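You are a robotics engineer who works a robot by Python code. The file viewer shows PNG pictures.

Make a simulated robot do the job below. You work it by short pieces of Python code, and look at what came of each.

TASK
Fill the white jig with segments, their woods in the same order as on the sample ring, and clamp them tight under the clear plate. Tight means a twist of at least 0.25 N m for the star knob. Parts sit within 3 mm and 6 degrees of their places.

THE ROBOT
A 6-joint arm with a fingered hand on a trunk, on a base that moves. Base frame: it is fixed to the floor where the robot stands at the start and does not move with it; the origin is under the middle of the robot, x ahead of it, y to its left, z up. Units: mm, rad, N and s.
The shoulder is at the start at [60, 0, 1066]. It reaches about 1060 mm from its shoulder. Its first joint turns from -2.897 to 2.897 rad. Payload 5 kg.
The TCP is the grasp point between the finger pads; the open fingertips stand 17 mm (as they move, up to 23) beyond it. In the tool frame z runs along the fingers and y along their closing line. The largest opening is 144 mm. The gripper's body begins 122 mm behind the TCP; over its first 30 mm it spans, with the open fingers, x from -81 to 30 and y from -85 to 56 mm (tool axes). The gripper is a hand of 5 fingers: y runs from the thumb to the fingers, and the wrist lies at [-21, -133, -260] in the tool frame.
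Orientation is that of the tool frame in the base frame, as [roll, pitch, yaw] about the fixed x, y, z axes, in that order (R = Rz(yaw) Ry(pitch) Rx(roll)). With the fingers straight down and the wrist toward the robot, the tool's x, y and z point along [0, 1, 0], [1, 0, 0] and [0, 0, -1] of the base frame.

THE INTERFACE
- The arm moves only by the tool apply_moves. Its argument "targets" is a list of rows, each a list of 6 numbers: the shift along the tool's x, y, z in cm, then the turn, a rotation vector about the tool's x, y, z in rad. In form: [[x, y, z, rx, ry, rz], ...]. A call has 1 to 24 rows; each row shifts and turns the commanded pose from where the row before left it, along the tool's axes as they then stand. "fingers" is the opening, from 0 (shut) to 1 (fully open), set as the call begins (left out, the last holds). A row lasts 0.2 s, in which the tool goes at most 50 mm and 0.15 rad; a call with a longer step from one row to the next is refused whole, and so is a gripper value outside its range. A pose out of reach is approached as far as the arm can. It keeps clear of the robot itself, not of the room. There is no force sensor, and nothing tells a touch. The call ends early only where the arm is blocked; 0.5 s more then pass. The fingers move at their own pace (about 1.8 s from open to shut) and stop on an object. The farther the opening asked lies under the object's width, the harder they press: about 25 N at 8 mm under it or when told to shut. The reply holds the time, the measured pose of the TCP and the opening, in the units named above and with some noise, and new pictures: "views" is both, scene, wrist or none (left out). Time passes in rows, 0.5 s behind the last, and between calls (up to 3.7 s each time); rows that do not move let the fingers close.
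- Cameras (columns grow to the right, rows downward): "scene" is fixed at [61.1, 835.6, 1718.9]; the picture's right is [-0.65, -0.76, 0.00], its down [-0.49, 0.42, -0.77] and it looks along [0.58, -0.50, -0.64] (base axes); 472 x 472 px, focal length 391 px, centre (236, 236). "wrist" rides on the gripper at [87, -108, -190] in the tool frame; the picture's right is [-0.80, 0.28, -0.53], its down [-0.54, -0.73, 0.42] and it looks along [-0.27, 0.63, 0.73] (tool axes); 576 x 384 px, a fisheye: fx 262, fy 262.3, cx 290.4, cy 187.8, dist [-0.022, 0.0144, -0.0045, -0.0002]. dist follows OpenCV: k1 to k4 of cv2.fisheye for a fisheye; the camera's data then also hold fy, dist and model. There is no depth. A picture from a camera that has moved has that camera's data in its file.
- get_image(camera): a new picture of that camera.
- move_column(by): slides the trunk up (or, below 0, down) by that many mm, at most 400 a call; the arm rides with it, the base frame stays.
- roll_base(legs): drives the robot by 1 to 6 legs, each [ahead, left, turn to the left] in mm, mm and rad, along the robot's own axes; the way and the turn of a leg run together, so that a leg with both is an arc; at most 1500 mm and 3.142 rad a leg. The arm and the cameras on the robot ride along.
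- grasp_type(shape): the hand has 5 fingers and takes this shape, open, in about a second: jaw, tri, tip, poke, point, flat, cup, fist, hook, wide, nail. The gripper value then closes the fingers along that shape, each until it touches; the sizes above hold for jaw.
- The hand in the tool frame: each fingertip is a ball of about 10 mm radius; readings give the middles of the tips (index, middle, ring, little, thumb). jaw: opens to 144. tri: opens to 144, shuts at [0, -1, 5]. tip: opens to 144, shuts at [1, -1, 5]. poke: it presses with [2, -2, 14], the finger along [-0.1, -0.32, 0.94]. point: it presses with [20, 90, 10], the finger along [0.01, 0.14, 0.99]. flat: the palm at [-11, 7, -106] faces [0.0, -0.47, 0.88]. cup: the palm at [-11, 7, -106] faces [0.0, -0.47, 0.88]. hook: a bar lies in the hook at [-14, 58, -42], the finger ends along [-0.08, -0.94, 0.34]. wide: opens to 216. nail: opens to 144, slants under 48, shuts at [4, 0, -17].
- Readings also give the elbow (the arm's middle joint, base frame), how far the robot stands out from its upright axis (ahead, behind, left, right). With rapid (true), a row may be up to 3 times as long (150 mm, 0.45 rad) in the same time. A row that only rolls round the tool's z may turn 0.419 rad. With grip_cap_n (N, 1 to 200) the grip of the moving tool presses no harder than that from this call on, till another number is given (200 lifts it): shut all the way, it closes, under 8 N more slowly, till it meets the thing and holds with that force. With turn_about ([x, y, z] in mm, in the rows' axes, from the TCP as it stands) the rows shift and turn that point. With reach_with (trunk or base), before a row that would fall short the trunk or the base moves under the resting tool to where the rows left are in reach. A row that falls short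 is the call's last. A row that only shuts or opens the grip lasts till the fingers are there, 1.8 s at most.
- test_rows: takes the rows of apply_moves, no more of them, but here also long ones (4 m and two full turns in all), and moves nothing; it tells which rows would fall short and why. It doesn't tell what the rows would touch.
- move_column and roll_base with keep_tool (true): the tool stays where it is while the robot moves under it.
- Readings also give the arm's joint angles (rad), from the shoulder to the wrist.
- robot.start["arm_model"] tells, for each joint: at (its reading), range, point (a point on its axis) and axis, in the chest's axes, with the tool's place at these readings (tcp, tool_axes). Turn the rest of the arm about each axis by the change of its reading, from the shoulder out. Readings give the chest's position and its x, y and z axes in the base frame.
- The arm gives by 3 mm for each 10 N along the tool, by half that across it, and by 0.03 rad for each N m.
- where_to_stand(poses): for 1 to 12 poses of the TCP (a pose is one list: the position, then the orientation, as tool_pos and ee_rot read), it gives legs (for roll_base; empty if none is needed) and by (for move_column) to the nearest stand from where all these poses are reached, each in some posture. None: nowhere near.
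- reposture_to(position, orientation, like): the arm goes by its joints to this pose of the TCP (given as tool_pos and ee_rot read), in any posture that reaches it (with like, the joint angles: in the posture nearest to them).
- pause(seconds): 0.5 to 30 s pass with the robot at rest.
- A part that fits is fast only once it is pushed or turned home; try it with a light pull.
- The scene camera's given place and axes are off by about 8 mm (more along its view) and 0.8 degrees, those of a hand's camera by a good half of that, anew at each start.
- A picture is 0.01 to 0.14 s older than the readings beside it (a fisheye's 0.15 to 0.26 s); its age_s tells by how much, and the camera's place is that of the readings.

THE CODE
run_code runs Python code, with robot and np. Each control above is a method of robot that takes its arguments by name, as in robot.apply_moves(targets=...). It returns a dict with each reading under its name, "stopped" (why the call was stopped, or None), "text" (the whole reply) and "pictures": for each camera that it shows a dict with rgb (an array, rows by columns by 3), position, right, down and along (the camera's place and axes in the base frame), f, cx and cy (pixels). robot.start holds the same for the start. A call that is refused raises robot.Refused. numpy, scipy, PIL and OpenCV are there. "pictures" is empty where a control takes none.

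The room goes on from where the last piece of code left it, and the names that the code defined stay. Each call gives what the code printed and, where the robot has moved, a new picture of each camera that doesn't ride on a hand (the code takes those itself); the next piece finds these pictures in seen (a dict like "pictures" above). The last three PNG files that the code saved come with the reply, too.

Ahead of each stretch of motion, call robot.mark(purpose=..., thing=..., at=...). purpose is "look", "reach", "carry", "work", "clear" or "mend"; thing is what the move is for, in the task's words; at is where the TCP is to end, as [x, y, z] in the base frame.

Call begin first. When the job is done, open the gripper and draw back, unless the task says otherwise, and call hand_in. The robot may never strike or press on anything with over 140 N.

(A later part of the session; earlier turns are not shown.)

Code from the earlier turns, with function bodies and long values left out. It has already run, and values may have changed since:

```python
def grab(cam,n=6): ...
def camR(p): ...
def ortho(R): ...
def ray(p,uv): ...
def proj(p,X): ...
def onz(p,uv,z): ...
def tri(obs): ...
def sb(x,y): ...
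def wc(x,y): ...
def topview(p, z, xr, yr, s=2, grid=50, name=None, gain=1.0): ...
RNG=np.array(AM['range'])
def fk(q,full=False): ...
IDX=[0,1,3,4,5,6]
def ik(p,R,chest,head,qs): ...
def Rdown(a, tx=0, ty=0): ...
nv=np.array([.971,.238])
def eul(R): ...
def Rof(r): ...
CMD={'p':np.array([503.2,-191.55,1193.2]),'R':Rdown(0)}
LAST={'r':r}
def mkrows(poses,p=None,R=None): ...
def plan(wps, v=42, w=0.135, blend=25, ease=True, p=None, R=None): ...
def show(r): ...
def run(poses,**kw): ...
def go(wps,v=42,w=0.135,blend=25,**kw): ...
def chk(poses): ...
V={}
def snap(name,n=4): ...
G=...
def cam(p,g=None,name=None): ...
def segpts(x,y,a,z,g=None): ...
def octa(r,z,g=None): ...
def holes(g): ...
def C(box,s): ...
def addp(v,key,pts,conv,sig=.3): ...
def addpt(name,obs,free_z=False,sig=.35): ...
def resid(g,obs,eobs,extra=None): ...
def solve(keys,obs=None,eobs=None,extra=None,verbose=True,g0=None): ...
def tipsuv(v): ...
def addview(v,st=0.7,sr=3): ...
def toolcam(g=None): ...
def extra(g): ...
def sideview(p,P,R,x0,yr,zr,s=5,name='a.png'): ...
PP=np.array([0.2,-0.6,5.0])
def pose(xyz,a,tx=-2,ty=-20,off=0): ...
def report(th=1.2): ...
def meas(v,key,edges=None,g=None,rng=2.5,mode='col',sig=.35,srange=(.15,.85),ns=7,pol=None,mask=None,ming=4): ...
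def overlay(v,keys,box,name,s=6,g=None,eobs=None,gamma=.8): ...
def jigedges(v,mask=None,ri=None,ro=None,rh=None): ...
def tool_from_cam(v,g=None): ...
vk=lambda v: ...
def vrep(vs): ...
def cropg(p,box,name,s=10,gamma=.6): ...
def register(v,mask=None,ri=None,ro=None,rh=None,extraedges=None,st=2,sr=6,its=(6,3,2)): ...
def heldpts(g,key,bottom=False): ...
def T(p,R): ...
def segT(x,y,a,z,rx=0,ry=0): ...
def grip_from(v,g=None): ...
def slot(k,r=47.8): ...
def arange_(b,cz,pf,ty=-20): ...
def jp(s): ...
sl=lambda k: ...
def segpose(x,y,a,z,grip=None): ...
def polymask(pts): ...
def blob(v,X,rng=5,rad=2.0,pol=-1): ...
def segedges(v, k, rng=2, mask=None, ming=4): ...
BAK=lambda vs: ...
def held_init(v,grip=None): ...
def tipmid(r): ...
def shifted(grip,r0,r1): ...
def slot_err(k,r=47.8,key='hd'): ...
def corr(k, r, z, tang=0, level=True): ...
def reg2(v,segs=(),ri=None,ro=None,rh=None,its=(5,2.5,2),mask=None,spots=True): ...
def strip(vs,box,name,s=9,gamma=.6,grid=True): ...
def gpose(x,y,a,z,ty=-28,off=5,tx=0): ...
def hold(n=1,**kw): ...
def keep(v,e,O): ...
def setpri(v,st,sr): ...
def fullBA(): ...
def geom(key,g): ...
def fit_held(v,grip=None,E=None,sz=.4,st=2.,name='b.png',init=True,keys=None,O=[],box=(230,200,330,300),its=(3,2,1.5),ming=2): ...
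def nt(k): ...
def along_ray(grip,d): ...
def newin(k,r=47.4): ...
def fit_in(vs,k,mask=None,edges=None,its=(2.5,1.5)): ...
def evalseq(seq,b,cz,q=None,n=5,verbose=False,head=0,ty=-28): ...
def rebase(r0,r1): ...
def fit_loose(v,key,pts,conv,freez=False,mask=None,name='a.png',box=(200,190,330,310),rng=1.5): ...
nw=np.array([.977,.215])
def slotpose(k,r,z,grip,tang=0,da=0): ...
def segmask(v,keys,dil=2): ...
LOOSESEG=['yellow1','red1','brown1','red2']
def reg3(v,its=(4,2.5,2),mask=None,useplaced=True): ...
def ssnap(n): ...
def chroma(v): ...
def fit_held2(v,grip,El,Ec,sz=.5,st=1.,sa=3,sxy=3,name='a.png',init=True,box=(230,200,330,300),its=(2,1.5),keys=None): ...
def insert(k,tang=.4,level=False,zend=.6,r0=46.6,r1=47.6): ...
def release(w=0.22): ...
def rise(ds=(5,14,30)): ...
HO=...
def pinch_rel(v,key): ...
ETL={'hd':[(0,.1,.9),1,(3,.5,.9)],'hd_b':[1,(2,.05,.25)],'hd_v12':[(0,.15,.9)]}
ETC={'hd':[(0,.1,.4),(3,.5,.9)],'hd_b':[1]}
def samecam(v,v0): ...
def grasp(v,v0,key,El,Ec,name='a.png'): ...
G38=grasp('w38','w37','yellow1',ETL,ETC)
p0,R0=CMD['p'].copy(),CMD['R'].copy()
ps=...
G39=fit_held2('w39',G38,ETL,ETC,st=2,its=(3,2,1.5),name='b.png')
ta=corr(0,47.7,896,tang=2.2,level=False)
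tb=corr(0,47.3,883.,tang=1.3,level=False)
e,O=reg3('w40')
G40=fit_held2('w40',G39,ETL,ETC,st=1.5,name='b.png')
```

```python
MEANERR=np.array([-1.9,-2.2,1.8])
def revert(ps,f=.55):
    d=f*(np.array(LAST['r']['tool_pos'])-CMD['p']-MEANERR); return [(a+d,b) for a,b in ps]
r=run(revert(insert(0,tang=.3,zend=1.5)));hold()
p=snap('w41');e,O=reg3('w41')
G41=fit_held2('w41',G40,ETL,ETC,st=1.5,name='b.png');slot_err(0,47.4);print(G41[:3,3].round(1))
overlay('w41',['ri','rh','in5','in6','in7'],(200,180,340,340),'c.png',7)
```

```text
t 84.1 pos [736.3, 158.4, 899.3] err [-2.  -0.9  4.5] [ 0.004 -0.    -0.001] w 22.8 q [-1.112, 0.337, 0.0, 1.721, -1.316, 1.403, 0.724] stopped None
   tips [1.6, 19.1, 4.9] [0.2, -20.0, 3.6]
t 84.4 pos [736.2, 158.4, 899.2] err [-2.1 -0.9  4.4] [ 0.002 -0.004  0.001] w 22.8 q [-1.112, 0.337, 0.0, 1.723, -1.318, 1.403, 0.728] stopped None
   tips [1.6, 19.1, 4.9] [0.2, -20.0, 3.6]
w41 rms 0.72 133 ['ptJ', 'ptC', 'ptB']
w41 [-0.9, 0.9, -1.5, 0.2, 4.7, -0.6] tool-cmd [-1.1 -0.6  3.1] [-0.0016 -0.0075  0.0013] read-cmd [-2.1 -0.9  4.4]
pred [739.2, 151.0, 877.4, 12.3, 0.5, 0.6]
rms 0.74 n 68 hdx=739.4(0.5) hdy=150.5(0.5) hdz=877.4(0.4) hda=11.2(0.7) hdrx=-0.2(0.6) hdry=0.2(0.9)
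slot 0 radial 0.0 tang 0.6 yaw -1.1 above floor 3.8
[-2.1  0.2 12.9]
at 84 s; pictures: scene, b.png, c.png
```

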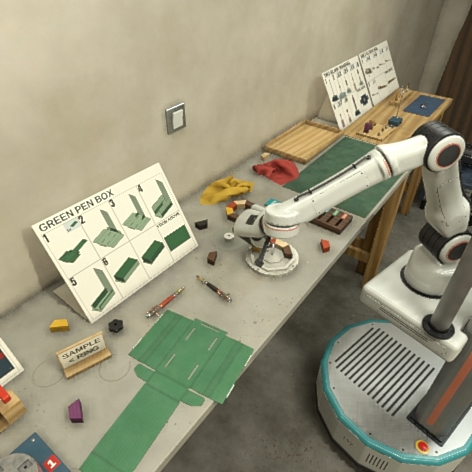

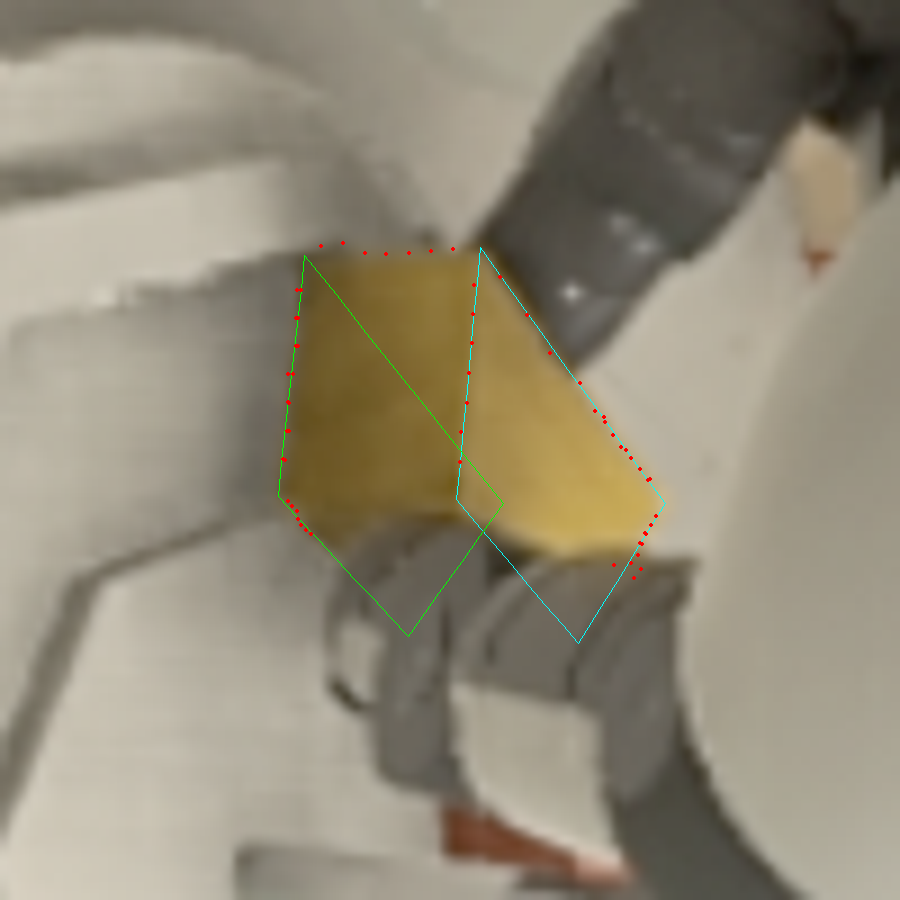

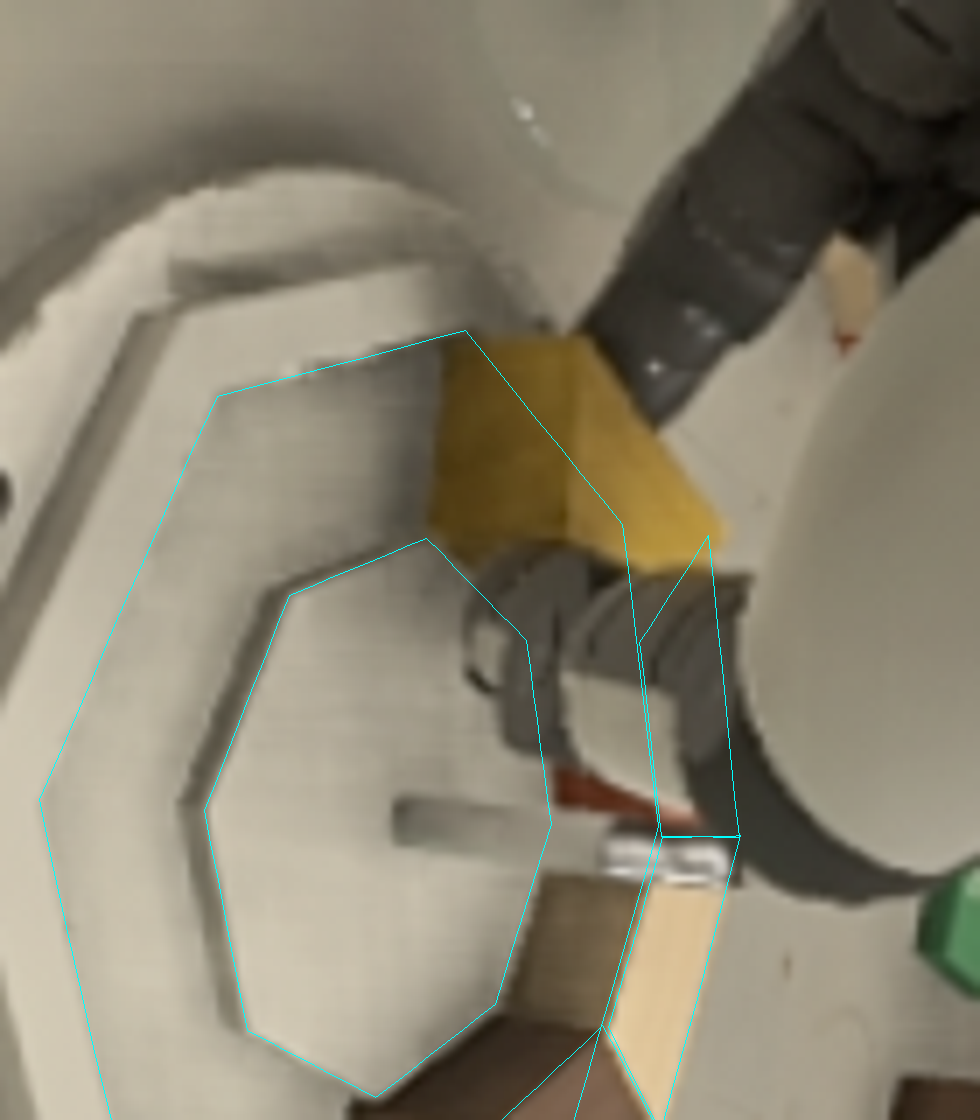

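```python
n_,t_=nt(0)
p1=CMD['p']+n_*1.0+[0,0,.8]
r=run([(p1,CMD['R']),(p1+[0,0,-1.5],CMD['R'])]);hold()
p=snap('w42');e,O=reg3('w42')
G42=fit_held2('w42',G41,ETL,ETC,st=1.5,name='b.png');slot_err(0,47.4);print(G42[:3,3].round(1))
```

```text
t 85.0 pos [737.2, 158.2, 898.6] err [-2.1 -1.3  4.5] [ 0.002 -0.004  0.001] w 22.8 q [-1.11, 0.339, 0.0, 1.719, -1.316, 1.403, 0.724] stopped None
   tips [1.6, 19.1, 4.9] [0.2, -20.0, 3.6]
t 85.3 pos [737.1, 158.2, 898.6] err [-2.2 -1.3  4.5] [ 0.002 -0.006  0.001] w 22.8 q [-1.11, 0.339, 0.0, 1.719, -1.318, 1.403, 0.726] stopped None
   tips [1.6, 19.1, 4.9] [0.2, -20.0, 3.6]
w42 rms 0.76 134 ['ptJ', 'ptC', 'ptB']
w42 [-1.6, 0.8, 0.6, 0.7, 5.0, -1.7] tool-cmd [-0.8 -0.7  3.6] [-0.002  -0.0091  0.0018] read-cmd [-2.2 -1.3  4.5]
pred [740.7, 150.6, 877.2, 11.3, -0.2, 0.1]
rms 0.87 n 68 hdx=739.6(0.6) hdy=151.3(0.6) hdz=877.9(0.5) hda=11.7(0.7) hdrx=-0.1(0.6) hdry=0.6(0.9)
slot 0 radial 0.4 tang 1.4 yaw -0.7 above floor 4.3
[-1.7 -0.7 11.8]
at 85 s; pictures: scene, b.png
```

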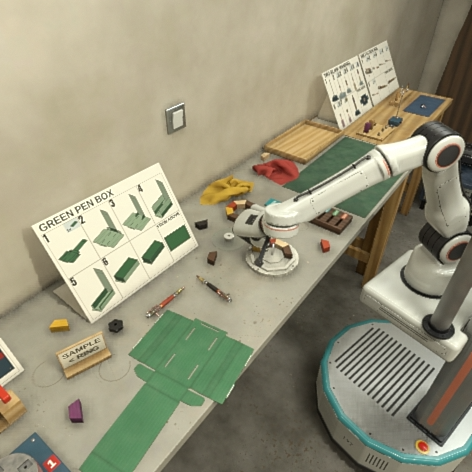

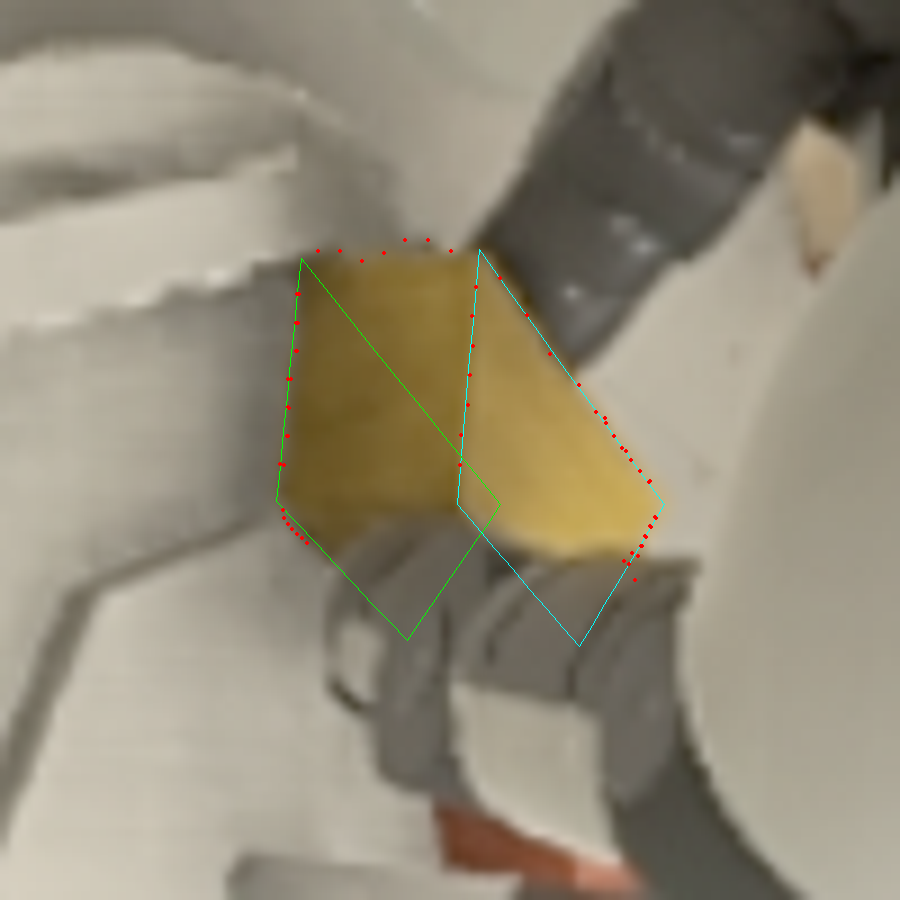

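```python
r=run([(CMD['p']+[0,0,-2.2]-t_*.3,CMD['R'])]);hold()
p=snap('w43');e,O=reg3('w43')
G43=fit_held2('w43',G41,{'hd':[(0,.1,.9),1,(3,.6,.9)],'hd_b':[1]},{'hd':[(0,.1,.4),(3,.6,.9)],'hd_b':[1,(2,.05,.25)],'hd_v12':[(0,.15,.9)]},st=1.5,name='b.png');slot_err(0,47.4);print(G43[:3,3].round(1))
strip(['w40','w41','w43'],(250,215,315,275),'a.png',9)
```

```text
t 85.7 pos [737.4, 158.3, 898.4] err [-1.9 -0.9  6.5] [-0.001 -0.007  0.   ] w 23.0 q [-1.11, 0.34, 0.0, 1.719, -1.319, 1.401, 0.73] stopped None
   tips [1.6, 19.1, 4.9] [-0.4, -20.9, 4.0]
t 86.0 pos [737.4, 158.3, 898.4] err [-1.9 -0.9  6.5] [-0.    -0.009  0.   ] w 23.0 q [-1.112, 0.34, 0.0, 1.719, -1.321, 1.403, 0.731] stopped None
   tips [1.6, 19.1, 4.9] [-0.4, -20.9, 4.0]
w43 rms 0.7 132 ['ptJ', 'ptC', 'ptB']
w43 [-2.0, 0.6, -0.1, 0.9, 3.6, -3.8] tool-cmd [-0.6 -0.3  5.7] [-0.0016 -0.0116  0.0007] read-cmd [-1.9 -0.9  6.5]
pred [741.0, 150.7, 877.0, 11.2, -0.2, -0.0]
rms 0.32 n 69 hdx=740.5(0.5) hdy=150.2(0.5) hdz=877.1(0.4) hda=12.6(0.7) hdrx=-0.2(0.6) hdry=0.1(0.9)
slot 0 radial 1.0 tang 0.1 yaw 0.2 above floor 3.5
[-2.5 -0.4 13. ]
at 86 s; pictures: scene, b.png, a.png
```

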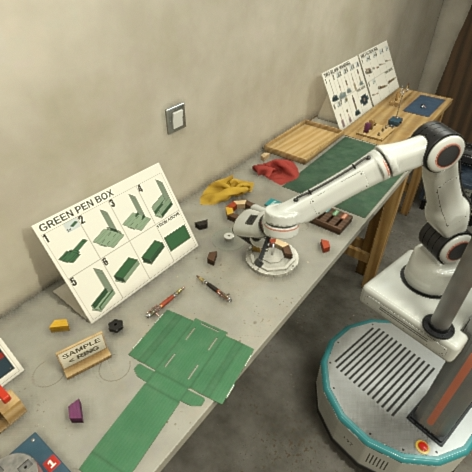

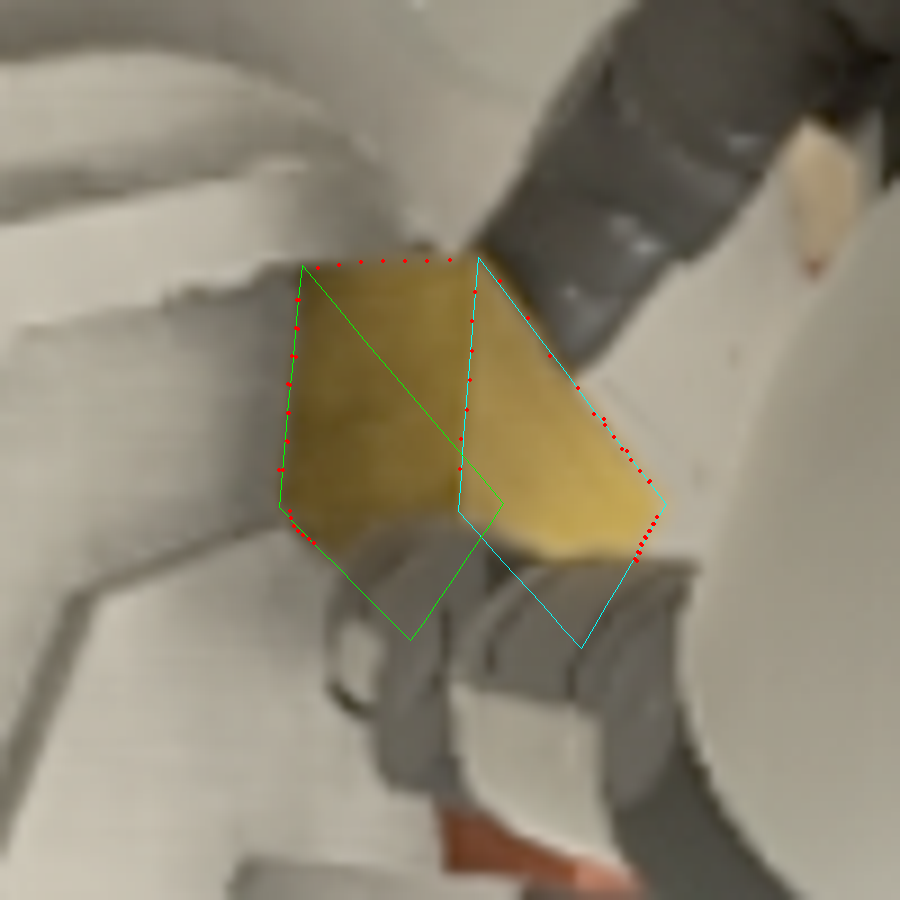

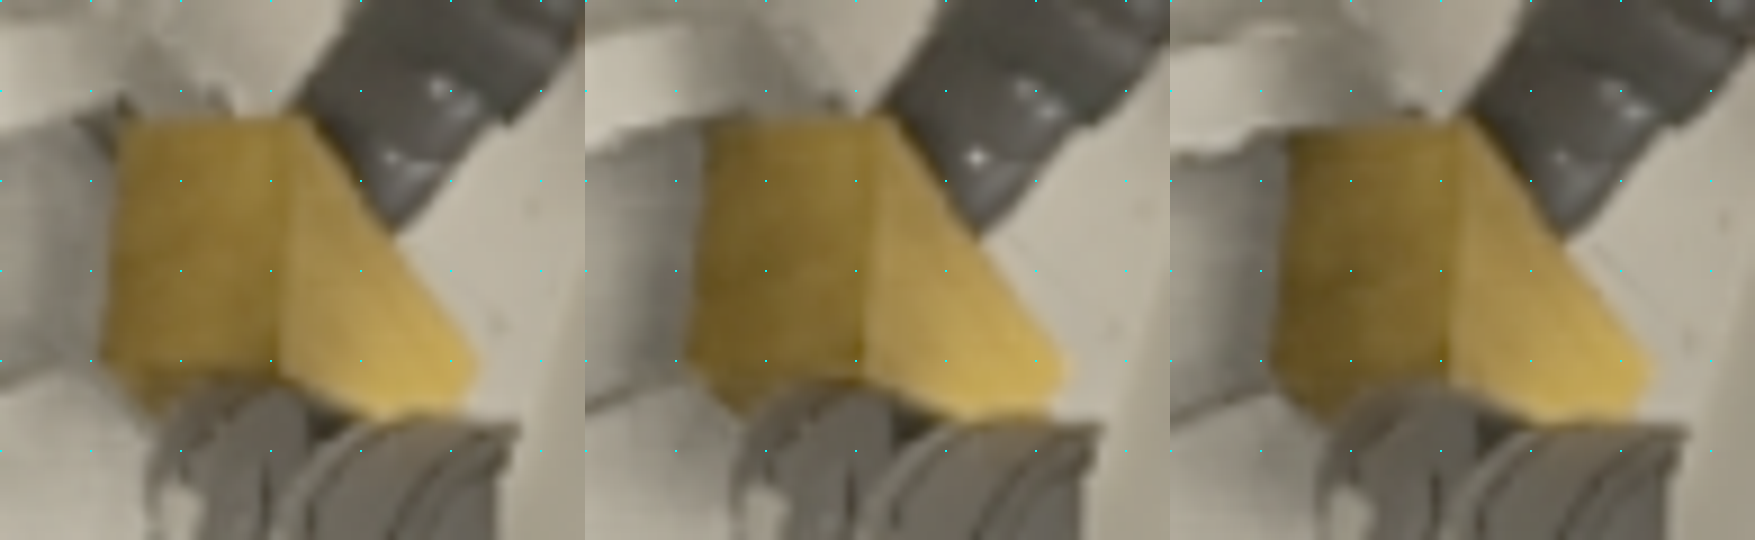

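```python
robot.mark(purpose='clear',thing='yellow segment',at=[737,158,930])
r=run([(CMD['p']+[0,0,3.5]-n_*.3,CMD['R'])]);r=release(0.21)
p=snap('w44');e,O=reg3('w44')
G.update(hdz=G['zf'],hdrx=0.,hdry=0.)
fit_held2('w44',None,{'hd':[(0,.1,.9),1,(3,.4,.9)]},{'hd_v12':[(0,.15,.7)],'hd_b':[1]},init=False,keys=['hdx','hdy','hda'],its=(3,2,1.5),name='b.png');slot_err(0,47.4)
```

```text
t 86.4 pos [736.9, 158.3, 898.5] err [-2.1 -0.8  3.1] [ 0.    -0.007 -0.001] w 22.9 q [-1.112, 0.339, 0.0, 1.721, -1.321, 1.405, 0.728] stopped None
   tips [1.6, 19.1, 4.9] [-0.1, -19.7, 2.6]
t 87.7 pos [737.2, 156.9, 897.5] err [-1.8 -2.2  2.1] [-0.     0.001 -0.001] w 31.6 q [-1.11, 0.34, 0.0, 1.721, -1.312, 1.401, 0.724] stopped None
   tips [0.2, 25.4, 6.5] [-0.1, -25.0, 2.9]
w44 rms 0.63 133 ['ptJ', 'ptC', 'ptB']
w44 [-0.3, 0.0, 0.0, 2.3, 5.6, -1.4] tool-cmd [-1.  -0.5  0.6] [-0.0027 -0.0047  0.0012] read-cmd [-1.8 -2.2  2.1]
rms 0.4 n 41 hdx=739.7(0.2) hdy=150.8(0.2) hda=13.3(0.7)
slot 0 radial 0.3 tang 0.9 yaw 1.0 above floor 0.0
at 88 s; pictures: scene, b.png
```

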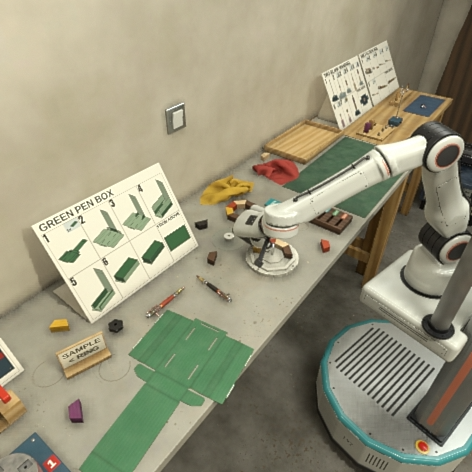

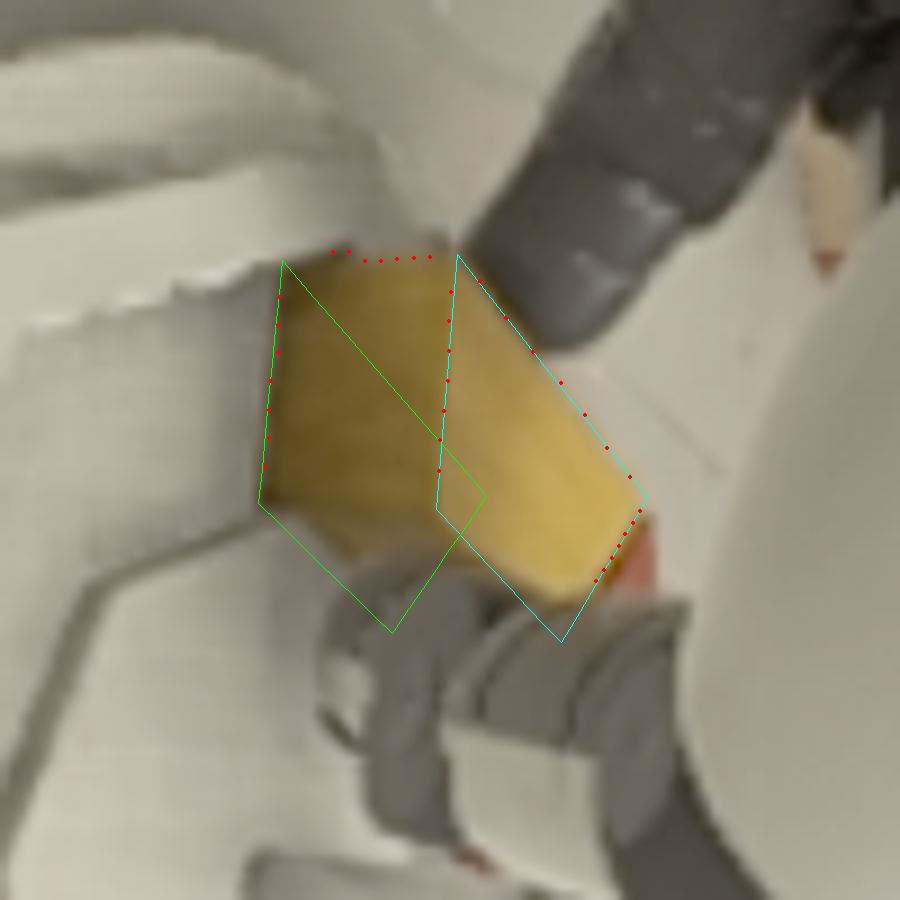

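```python
G['in0x'],G['in0y'],G['in0a']=G['hdx'],G['hdy'],G['hda'];PLACED=[5,6,7,0]
G['cream2x']=1204.;G['cream2y']=-308.
O,e=fit_loose('w23','cream2',{},None,mask=None,box=(260,320,350,384),name='a.png')
print(np.array([G['cream2x'],G['cream2y']])@nw)
p=cam(V['w23']);topview(p,G['zt'],(1100,1320),(-450,-200),4,grid=20,name='b.png')
```

```text
rms 0.32 n 42 cream2x=1198.7(2.7) cream2y=-305.4(2.2) cream2a=193.9(1.3) zt=863.2(1.8)
rms 0.48 n 42 cream2x=1204.9(0.3) cream2y=-310.5(0.4) cream2a=193.9(1.4)
1110.4794668443767
at 88 s; pictures: a.png, b.png
```

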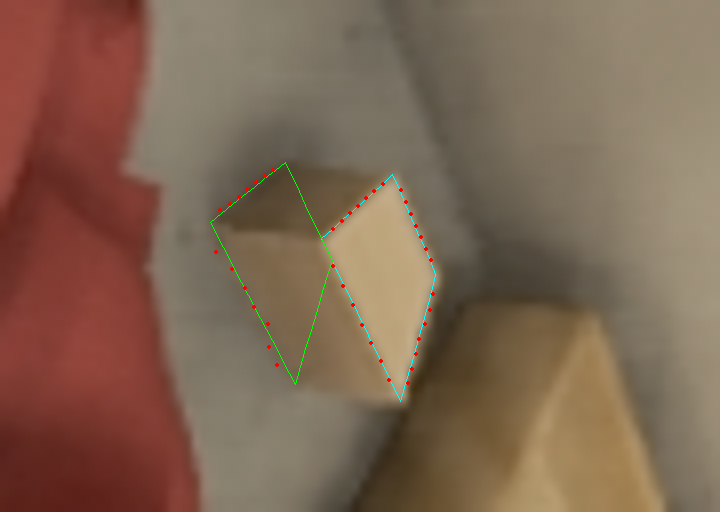

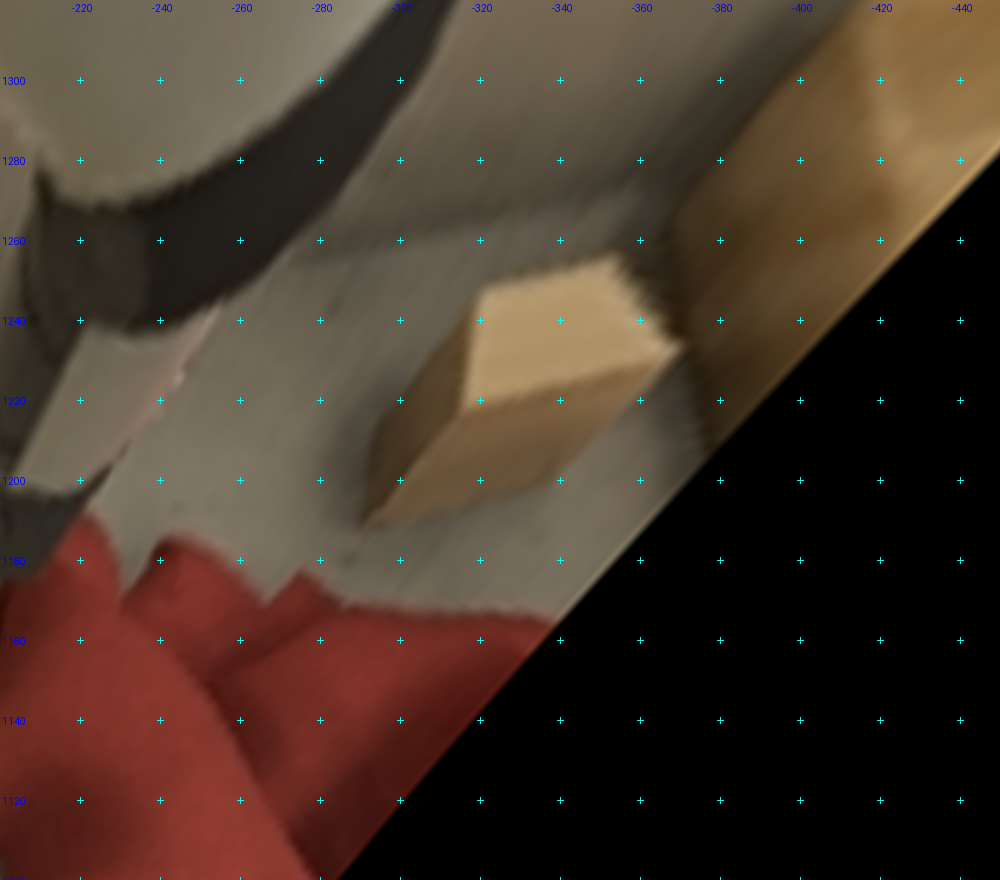

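```python
run(rise())
robot.mark(purpose='reach',thing='cream segment',at=[1194,-300,882])
BIAS=np.array([-.3,-.3,-1.])
x,y,a=1199.,-306.,14.
ps=plan([gpose(750,150,12.3,955,ty=-30,off=0),gpose(1120,-260,14,965,tx=-6,off=0),gpose(x-10,y-2,a,915,tx=-7)],blend=35,v=46);chk(ps)
r=run(ps,fingers=0.245);r=hold(3);print(r['stands out'],r['stands out'][0]+r['robot x, y, heading'][0]-r['tool_pos'][0])
p=snap('w45');addview('w45')
FM=polymask([(260,266),(275,260),(330,258),(330,330),(258,300)])|polymask([(278,205),(310,190),(315,225),(295,240),(280,236)])
G['cream2x'],G['cream2y']=1201.,-307.
O,e=fit_loose('w45','cream2',{},None,mask=FM,box=(200,180,340,320),name='a.png')
P,R=tool_from_cam('w45');print(P-CMD['p'],P+R@PP)
topview(cam(V['w45']),G['zt'],(1100,1320),(-400,-150),4,grid=20,name='b.png')
```

```text
t 88.8 pos [738.7, 157.4, 927.7] err [-0.3 -1.7  2.3] [ 0.     0.003 -0.001] w 30.8 q [-1.107, 0.311, 0.0, 1.681, -1.311, 1.45, 0.646] stopped None
   tips [0.2, 25.4, 6.5] [0.8, -25.9, 4.1]
rows 16 max dq 0.12 max err 0.0 min|q5| 0.55 end q [ 0.    0.71  0.    1.13 -0.59  0.55 -0.21]
t 93.2 pos [1187.5, -303.7, 922.6] err [-0.1 -3.   2.1] [ 0.004  0.    -0.004] w 34.9 q [0.002, 0.7, 0.0, 1.133, -0.585, 0.548, -0.213] stopped None
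   tips [-0.5, 27.3, 6.2] [-1.2, -28.5, 3.6]
t 93.8 pos [1187.6, -303.7, 922.3] err [-0.  -3.   1.8] [ 0.004  0.    -0.004] w 34.9 q [0.002, 0.7, 0.0, 1.133, -0.583, 0.548, -0.215] stopped None
   tips [-0.5, 27.3, 6.2] [-1.2, -28.5, 3.6]
[961.0, 319.0, 319.0, 319.0] 53.100000000000136
rms 0.18 n 39 cream2x=1201.0(1.4) cream2y=-307.8(1.0) cream2a=194.7(0.9) zt=861.9(1.3)
rms 0.4 n 39 cream2x=1204.0(0.2) cream2y=-310.0(0.2) cream2a=194.7(1.0)
[ 0.05773748 -0.55959555  1.57982602] [1188.1421797  -303.39487847  917.57306255]
at 94 s; pictures: scene, a.png, b.png
```

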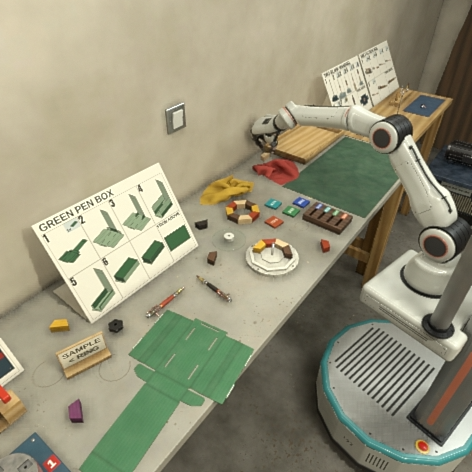

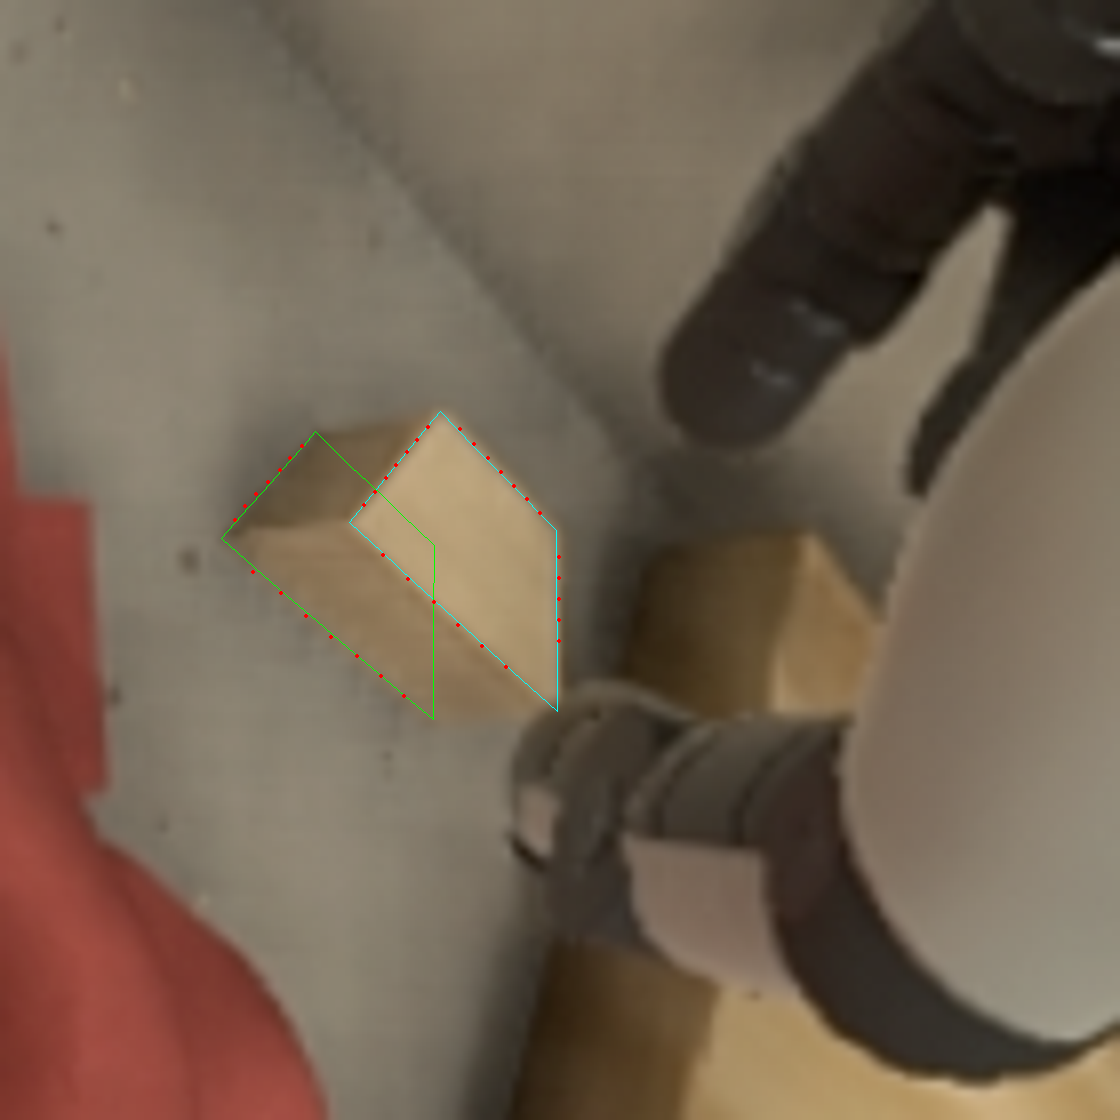

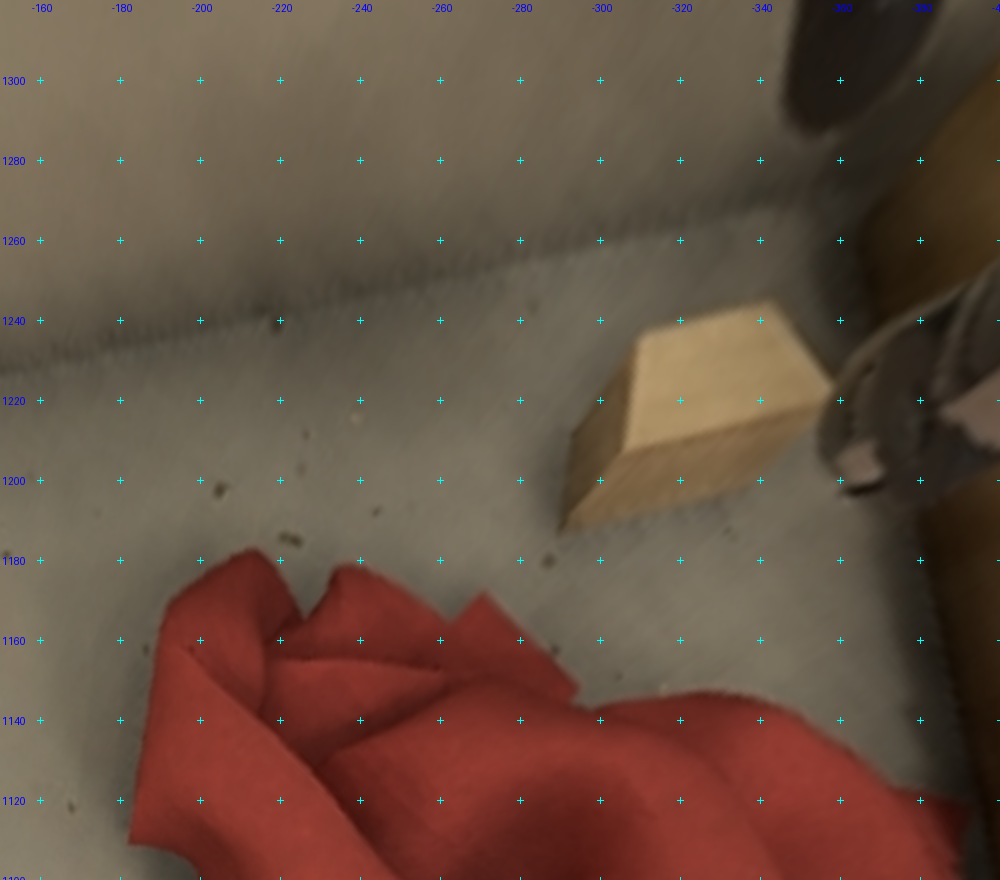

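```python
BIAS=np.array([-.3,-.3,1.0])
x,y,a=1201.6-3.2,-308.2-.8,14.7
ps=plan([gpose(x-1,y,a,898,tx=-8.5),gpose(x,y,a,878.4,tx=-8.5)],v=14,blend=6);chk(ps)
r=run(ps);r=hold(2)
p=snap('w46');addview('w46')
G['cream2x'],G['cream2y']=1203.,-309.
O,e=fit_loose('w46','cream2',{},None,mask=FM,box=(220,190,340,310),name='a.png')
pinch_rel('w46','cream2')
```

```text
rows 4 max dq 0.05 max err 0.0 min|q5| 0.43 end q [ 0.    0.75  0.    1.17 -0.63  0.43 -0.1 ]
t 95.0 pos [1194.5, -304.3, 883.5] err [-2.3 -2.5  1.6] [0.002 0.003 0.002] w 34.9 q [0.01, 0.738, 0.0, 1.175, -0.611, 0.428, -0.119] stopped None
   tips [-0.5, 27.3, 6.2] [-1.2, -28.5, 3.6]
t 95.5 pos [1194.5, -304.3, 883.6] err [-2.3 -2.5  1.7] [0.002 0.003 0.002] w 34.9 q [0.01, 0.738, 0.0, 1.175, -0.609, 0.428, -0.12] stopped None
   tips [-0.5, 27.3, 6.2] [-1.2, -28.5, 3.6]
rms 0.32 n 25 cream2x=1200.0(1.8) cream2y=-308.6(1.2) cream2a=194.1(1.4) zt=861.7(1.3)
rms 0.54 n 25 cream2x=1203.6(0.3) cream2y=-311.1(0.3) cream2a=195.1(1.3)
index n -22.3 t -5.3 z 22.7 | thumb n 33.2 t -6.3 z 17.1 |
at 96 s; pictures: scene, a.png
```

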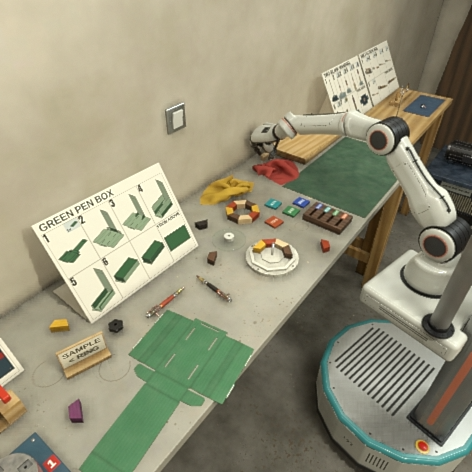

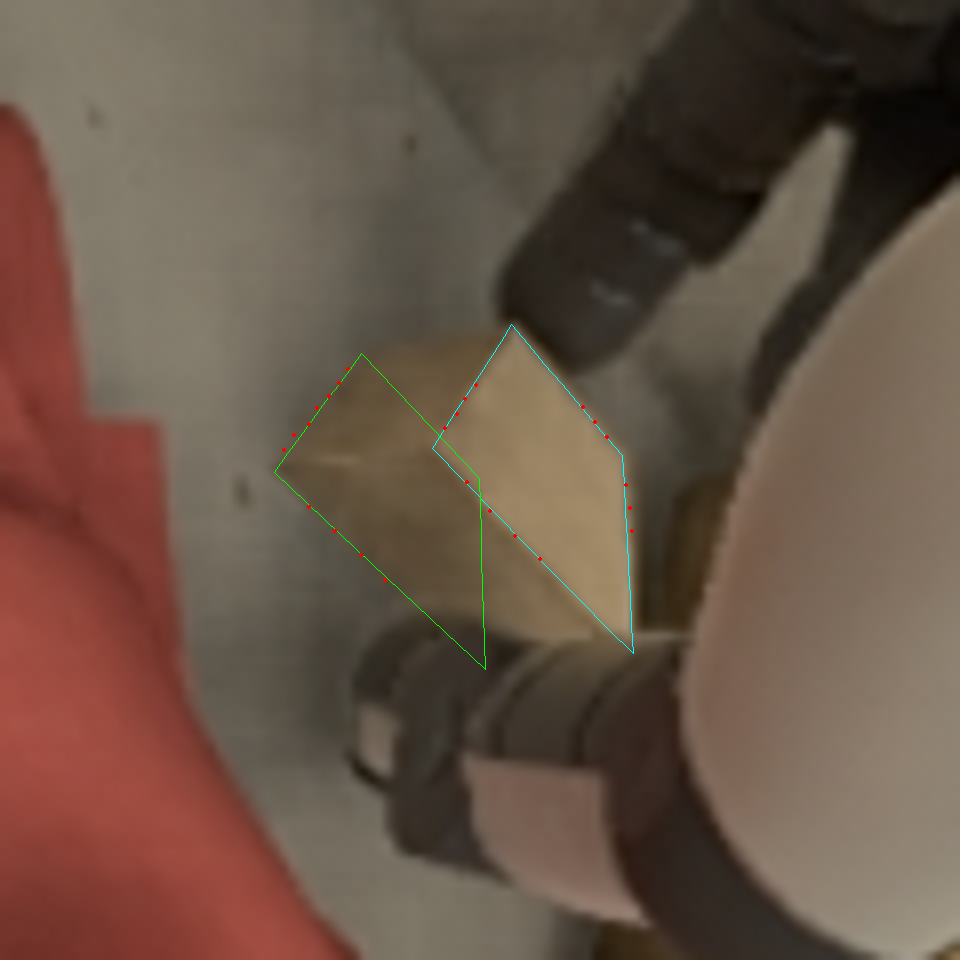

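```python
r=run([gpose(x,y+.8,a,875.6,tx=-7.5)]);r=hold()
p=snap('w47');addview('w47')
G['cream2x'],G['cream2y']=1203.,-310.5
O,e=fit_loose('w47','cream2',{},None,mask=FM,box=(220,190,340,310),name='a.png')
pinch_rel('w47','cream2')
```

```text
t 96.2 pos [1195.6, -304.2, 881.0] err [-1.3 -3.2  1.9] [-0.001  0.006  0.001] w 35.3 q [0.007, 0.75, 0.0, 1.152, -0.602, 0.459, -0.152] stopped None
   tips [-0.5, 27.3, 6.2] [-1.2, -28.5, 3.6]
t 96.6 pos [1193.8, -304.7, 880.1] err [-3.1 -3.7  1. ] [-0.001  0.006  0.001] w 33.2 q [0.007, 0.75, 0.0, 1.15, -0.602, 0.461, -0.154] stopped None
   tips [-0.5, 27.3, 6.2] [-0.7, -28.0, 5.1]
rms 0.34 n 23 cream2x=1200.7(1.8) cream2y=-307.9(1.2) cream2a=195.0(1.5) zt=861.8(1.3)
rms 0.58 n 23 cream2x=1204.5(0.3) cream2y=-310.5(0.3) cream2a=196.2(1.4)
index n -21.8 t -6.4 z 20.6 | thumb n 33.1 t -8.3 z 14.7 |
at 97 s; pictures: scene, a.png
```

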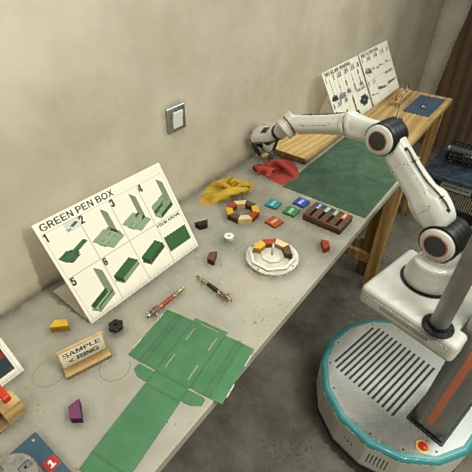

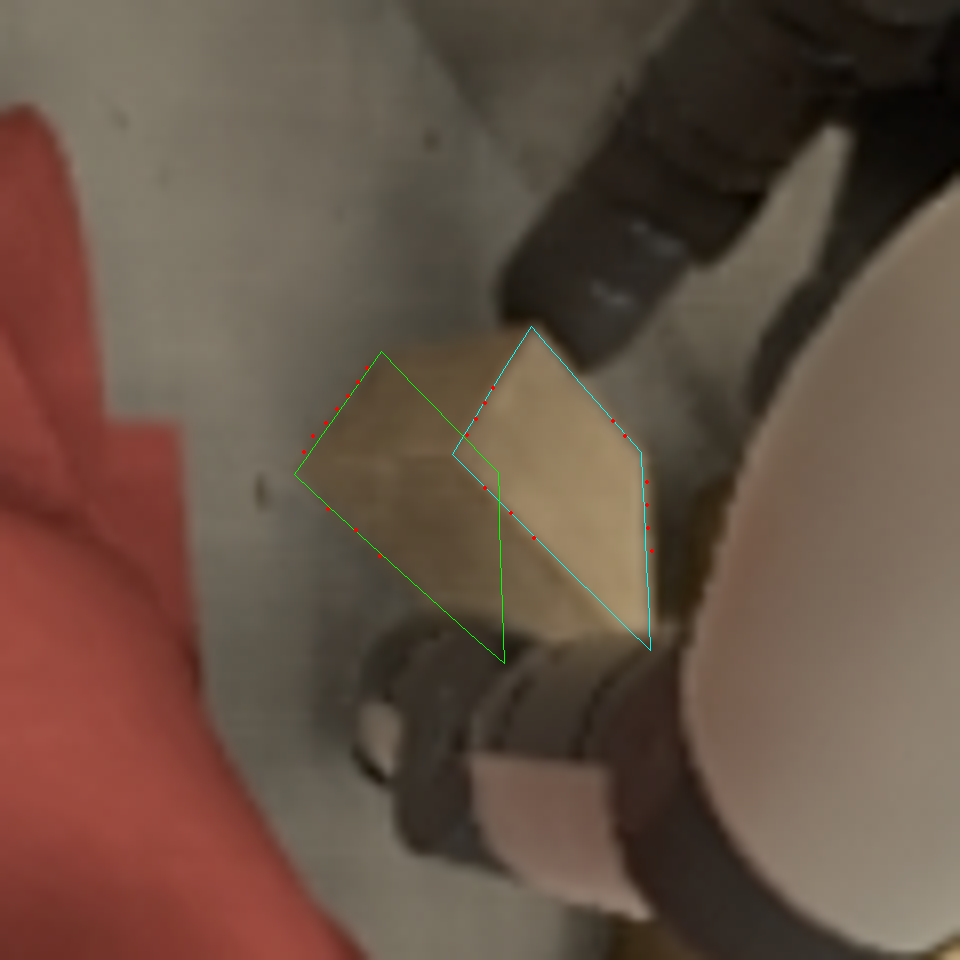

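```python
r=run([(CMD['p']+Rdown(14.7)[:,1]*2.8,CMD['R'])]);r=hold(1,fingers=0.125);r=hold()
p=snap('w48');addview('w48')
G.update(hdx=1202.,hdy=-309.,hda=195.,hdz=860.3,hdrx=0.,hdry=0.)
ECL={'hd':[(0,.03,.2),(2,.4,.85),3],'hd_v03':[0]};ECC={'hd':[(1,.5,.85),2],'hd_b':[(0,.05,.35),3],'hd_v03':[(2,.1,.6)]}
G48=fit_held2('w48',None,ECL,ECC,init=False,sz=.7,st=2,its=(4,2.5,1.5),name='a.png');print(G48.round(2),tipmid(r))
```

```text
t 97.1 pos [1197.4, -302.9, 880.6] err [-2.2 -2.6  1.5] [-0.     0.007  0.001] w 35.2 q [0.007, 0.759, 0.0, 1.136, -0.597, 0.468, -0.164] stopped None
   tips [-0.5, 27.3, 6.2] [-0.1, -29.7, 3.8]
t 98.4 pos [1197.7, -303.8, 881.0] err [-1.9 -3.5  1.9] [0.001 0.004 0.001] w 19.9 q [0.007, 0.757, 0.0, 1.14, -0.599, 0.463, -0.155] stopped None
   tips [0.9, 18.9, 6.1] [-1.3, -23.1, 4.2]
t 99.3 pos [1197.6, -304.0, 880.9] err [-2.  -3.7  1.8] [0.001 0.004 0.001] w 19.8 q [0.007, 0.757, 0.0, 1.14, -0.599, 0.463, -0.155] stopped None
   tips [0.9, 18.9, 6.1] [-1.3, -23.1, 4.2]
rms 0.58 n 69 hdx=1200.6(0.9) hdy=-310.5(0.7) hdz=860.9(0.6) hda=196.5(0.6) hdrx=0.1(0.5) hdry=-0.9(0.6)
[[-0.08 -0.88 -0.46 -3.07]
 [-0.99  0.03  0.11 -1.37]
 [-0.08  0.47 -0.88 12.43]
 [ 0.    0.    0.    1.  ]] [-0.2  -2.1   5.15]
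at 99 s; pictures: scene, a.png
```

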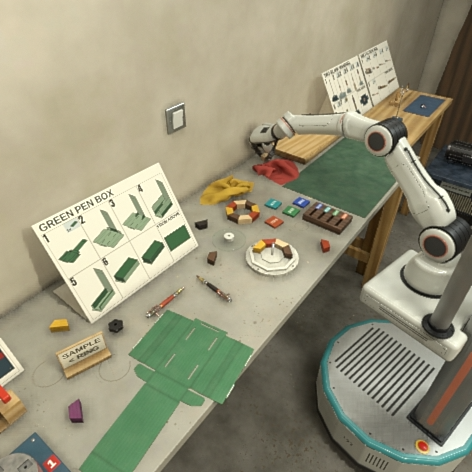

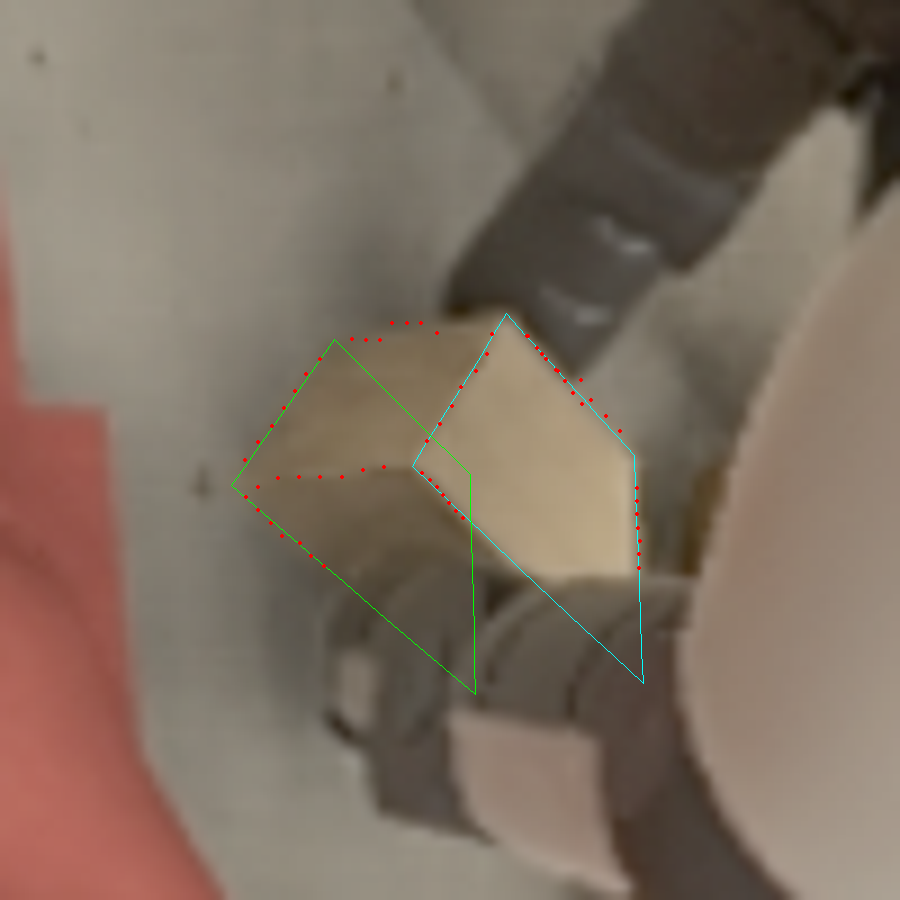

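```python
def evalseq(seq,b,cz,q=None,n=5,verbose=False,head=0):
    q=np.array([0,.4,0,1.8,-1.2,.8,1.]) if q is None else q; ch=np.r_[b,cz];prev=None;marg=9;m5=9;me=0;wm=''
    for nm,p_,a,tx,ty in seq:
        cur=np.r_[p_,a,tx,ty]
        pts=[cur] if prev is None else [prev*(1-s)+cur*s+np.r_[0,0,60*np.sin(np.pi*s)**.5 if s<1 else 0,0,0,0] for s in np.linspace(0,1,n+1)[1:]]
        for P in pts:
            q,e=ik(*pose(P[:3],P[3],P[4],P[5]),ch,head,q); me=max(me,e); m5=min(m5,abs(q[5])); mm=min(np.minimum(q-RNG[:,0],RNG[:,1]-q)[IDX].min(),q[3]-.4)
            if mm<marg: marg=mm;wm=nm
            if e>3 and not verbose: return -1,nm
        prev=cur
        if verbose: print('  ',nm,q.round(2),round(e,1))
    return round(float(marg),2),wm,round(float(m5),2)
seqL=[('C k2',sl(2),-77.7,-7,-28),('pB1',[812,292,876],40.3,0,-28),('B k1',sl(1),-122.7,0,-28),('pR2',[616,-32,876],-129.7,0,-28),('R k3',sl(3),-32.7,0,-28)]
for b in [(147,242),(150,150),(180,100),(120,330),(170,200)]:
    print(b,round(np.dot(b,nv)),[(cz,evalseq(seqL,b,cz)) for cz in(968,1020,1070)])
```

```text
(147, 242) 200 [(968, (0.04, 'pR2', 0.23)), (1020, (0.19, 'pB1', 0.08)), (1070, (0.32, 'R k3', 0.07))]
(150, 150) 181 [(968, (-1, 'pR2')), (1020, (0.24, 'pR2', 0.16)), (1070, (0.4, 'R k3', 0.14))]
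(180, 100) 199 [(968, (0.0, 'pR2', 0.34)), (1020, (0.3, 'pR2', 0.26)), (1070, (0.4, 'R k3', 0.24))]
(120, 330) 195 [(968, (-1, 'pR2')), (1020, (0.23, 'pR2', 0.23)), (1070, (0.38, 'R k3', 0.2))]
(170, 200) 213 [(968, (0.12, 'pR2', 0.22)), (1020, (0.32, 'R k3', 0.08)), (1070, (0.24, 'pB1', 0.1))]
at 99 s; pictures: none, as the robot has not moved
```

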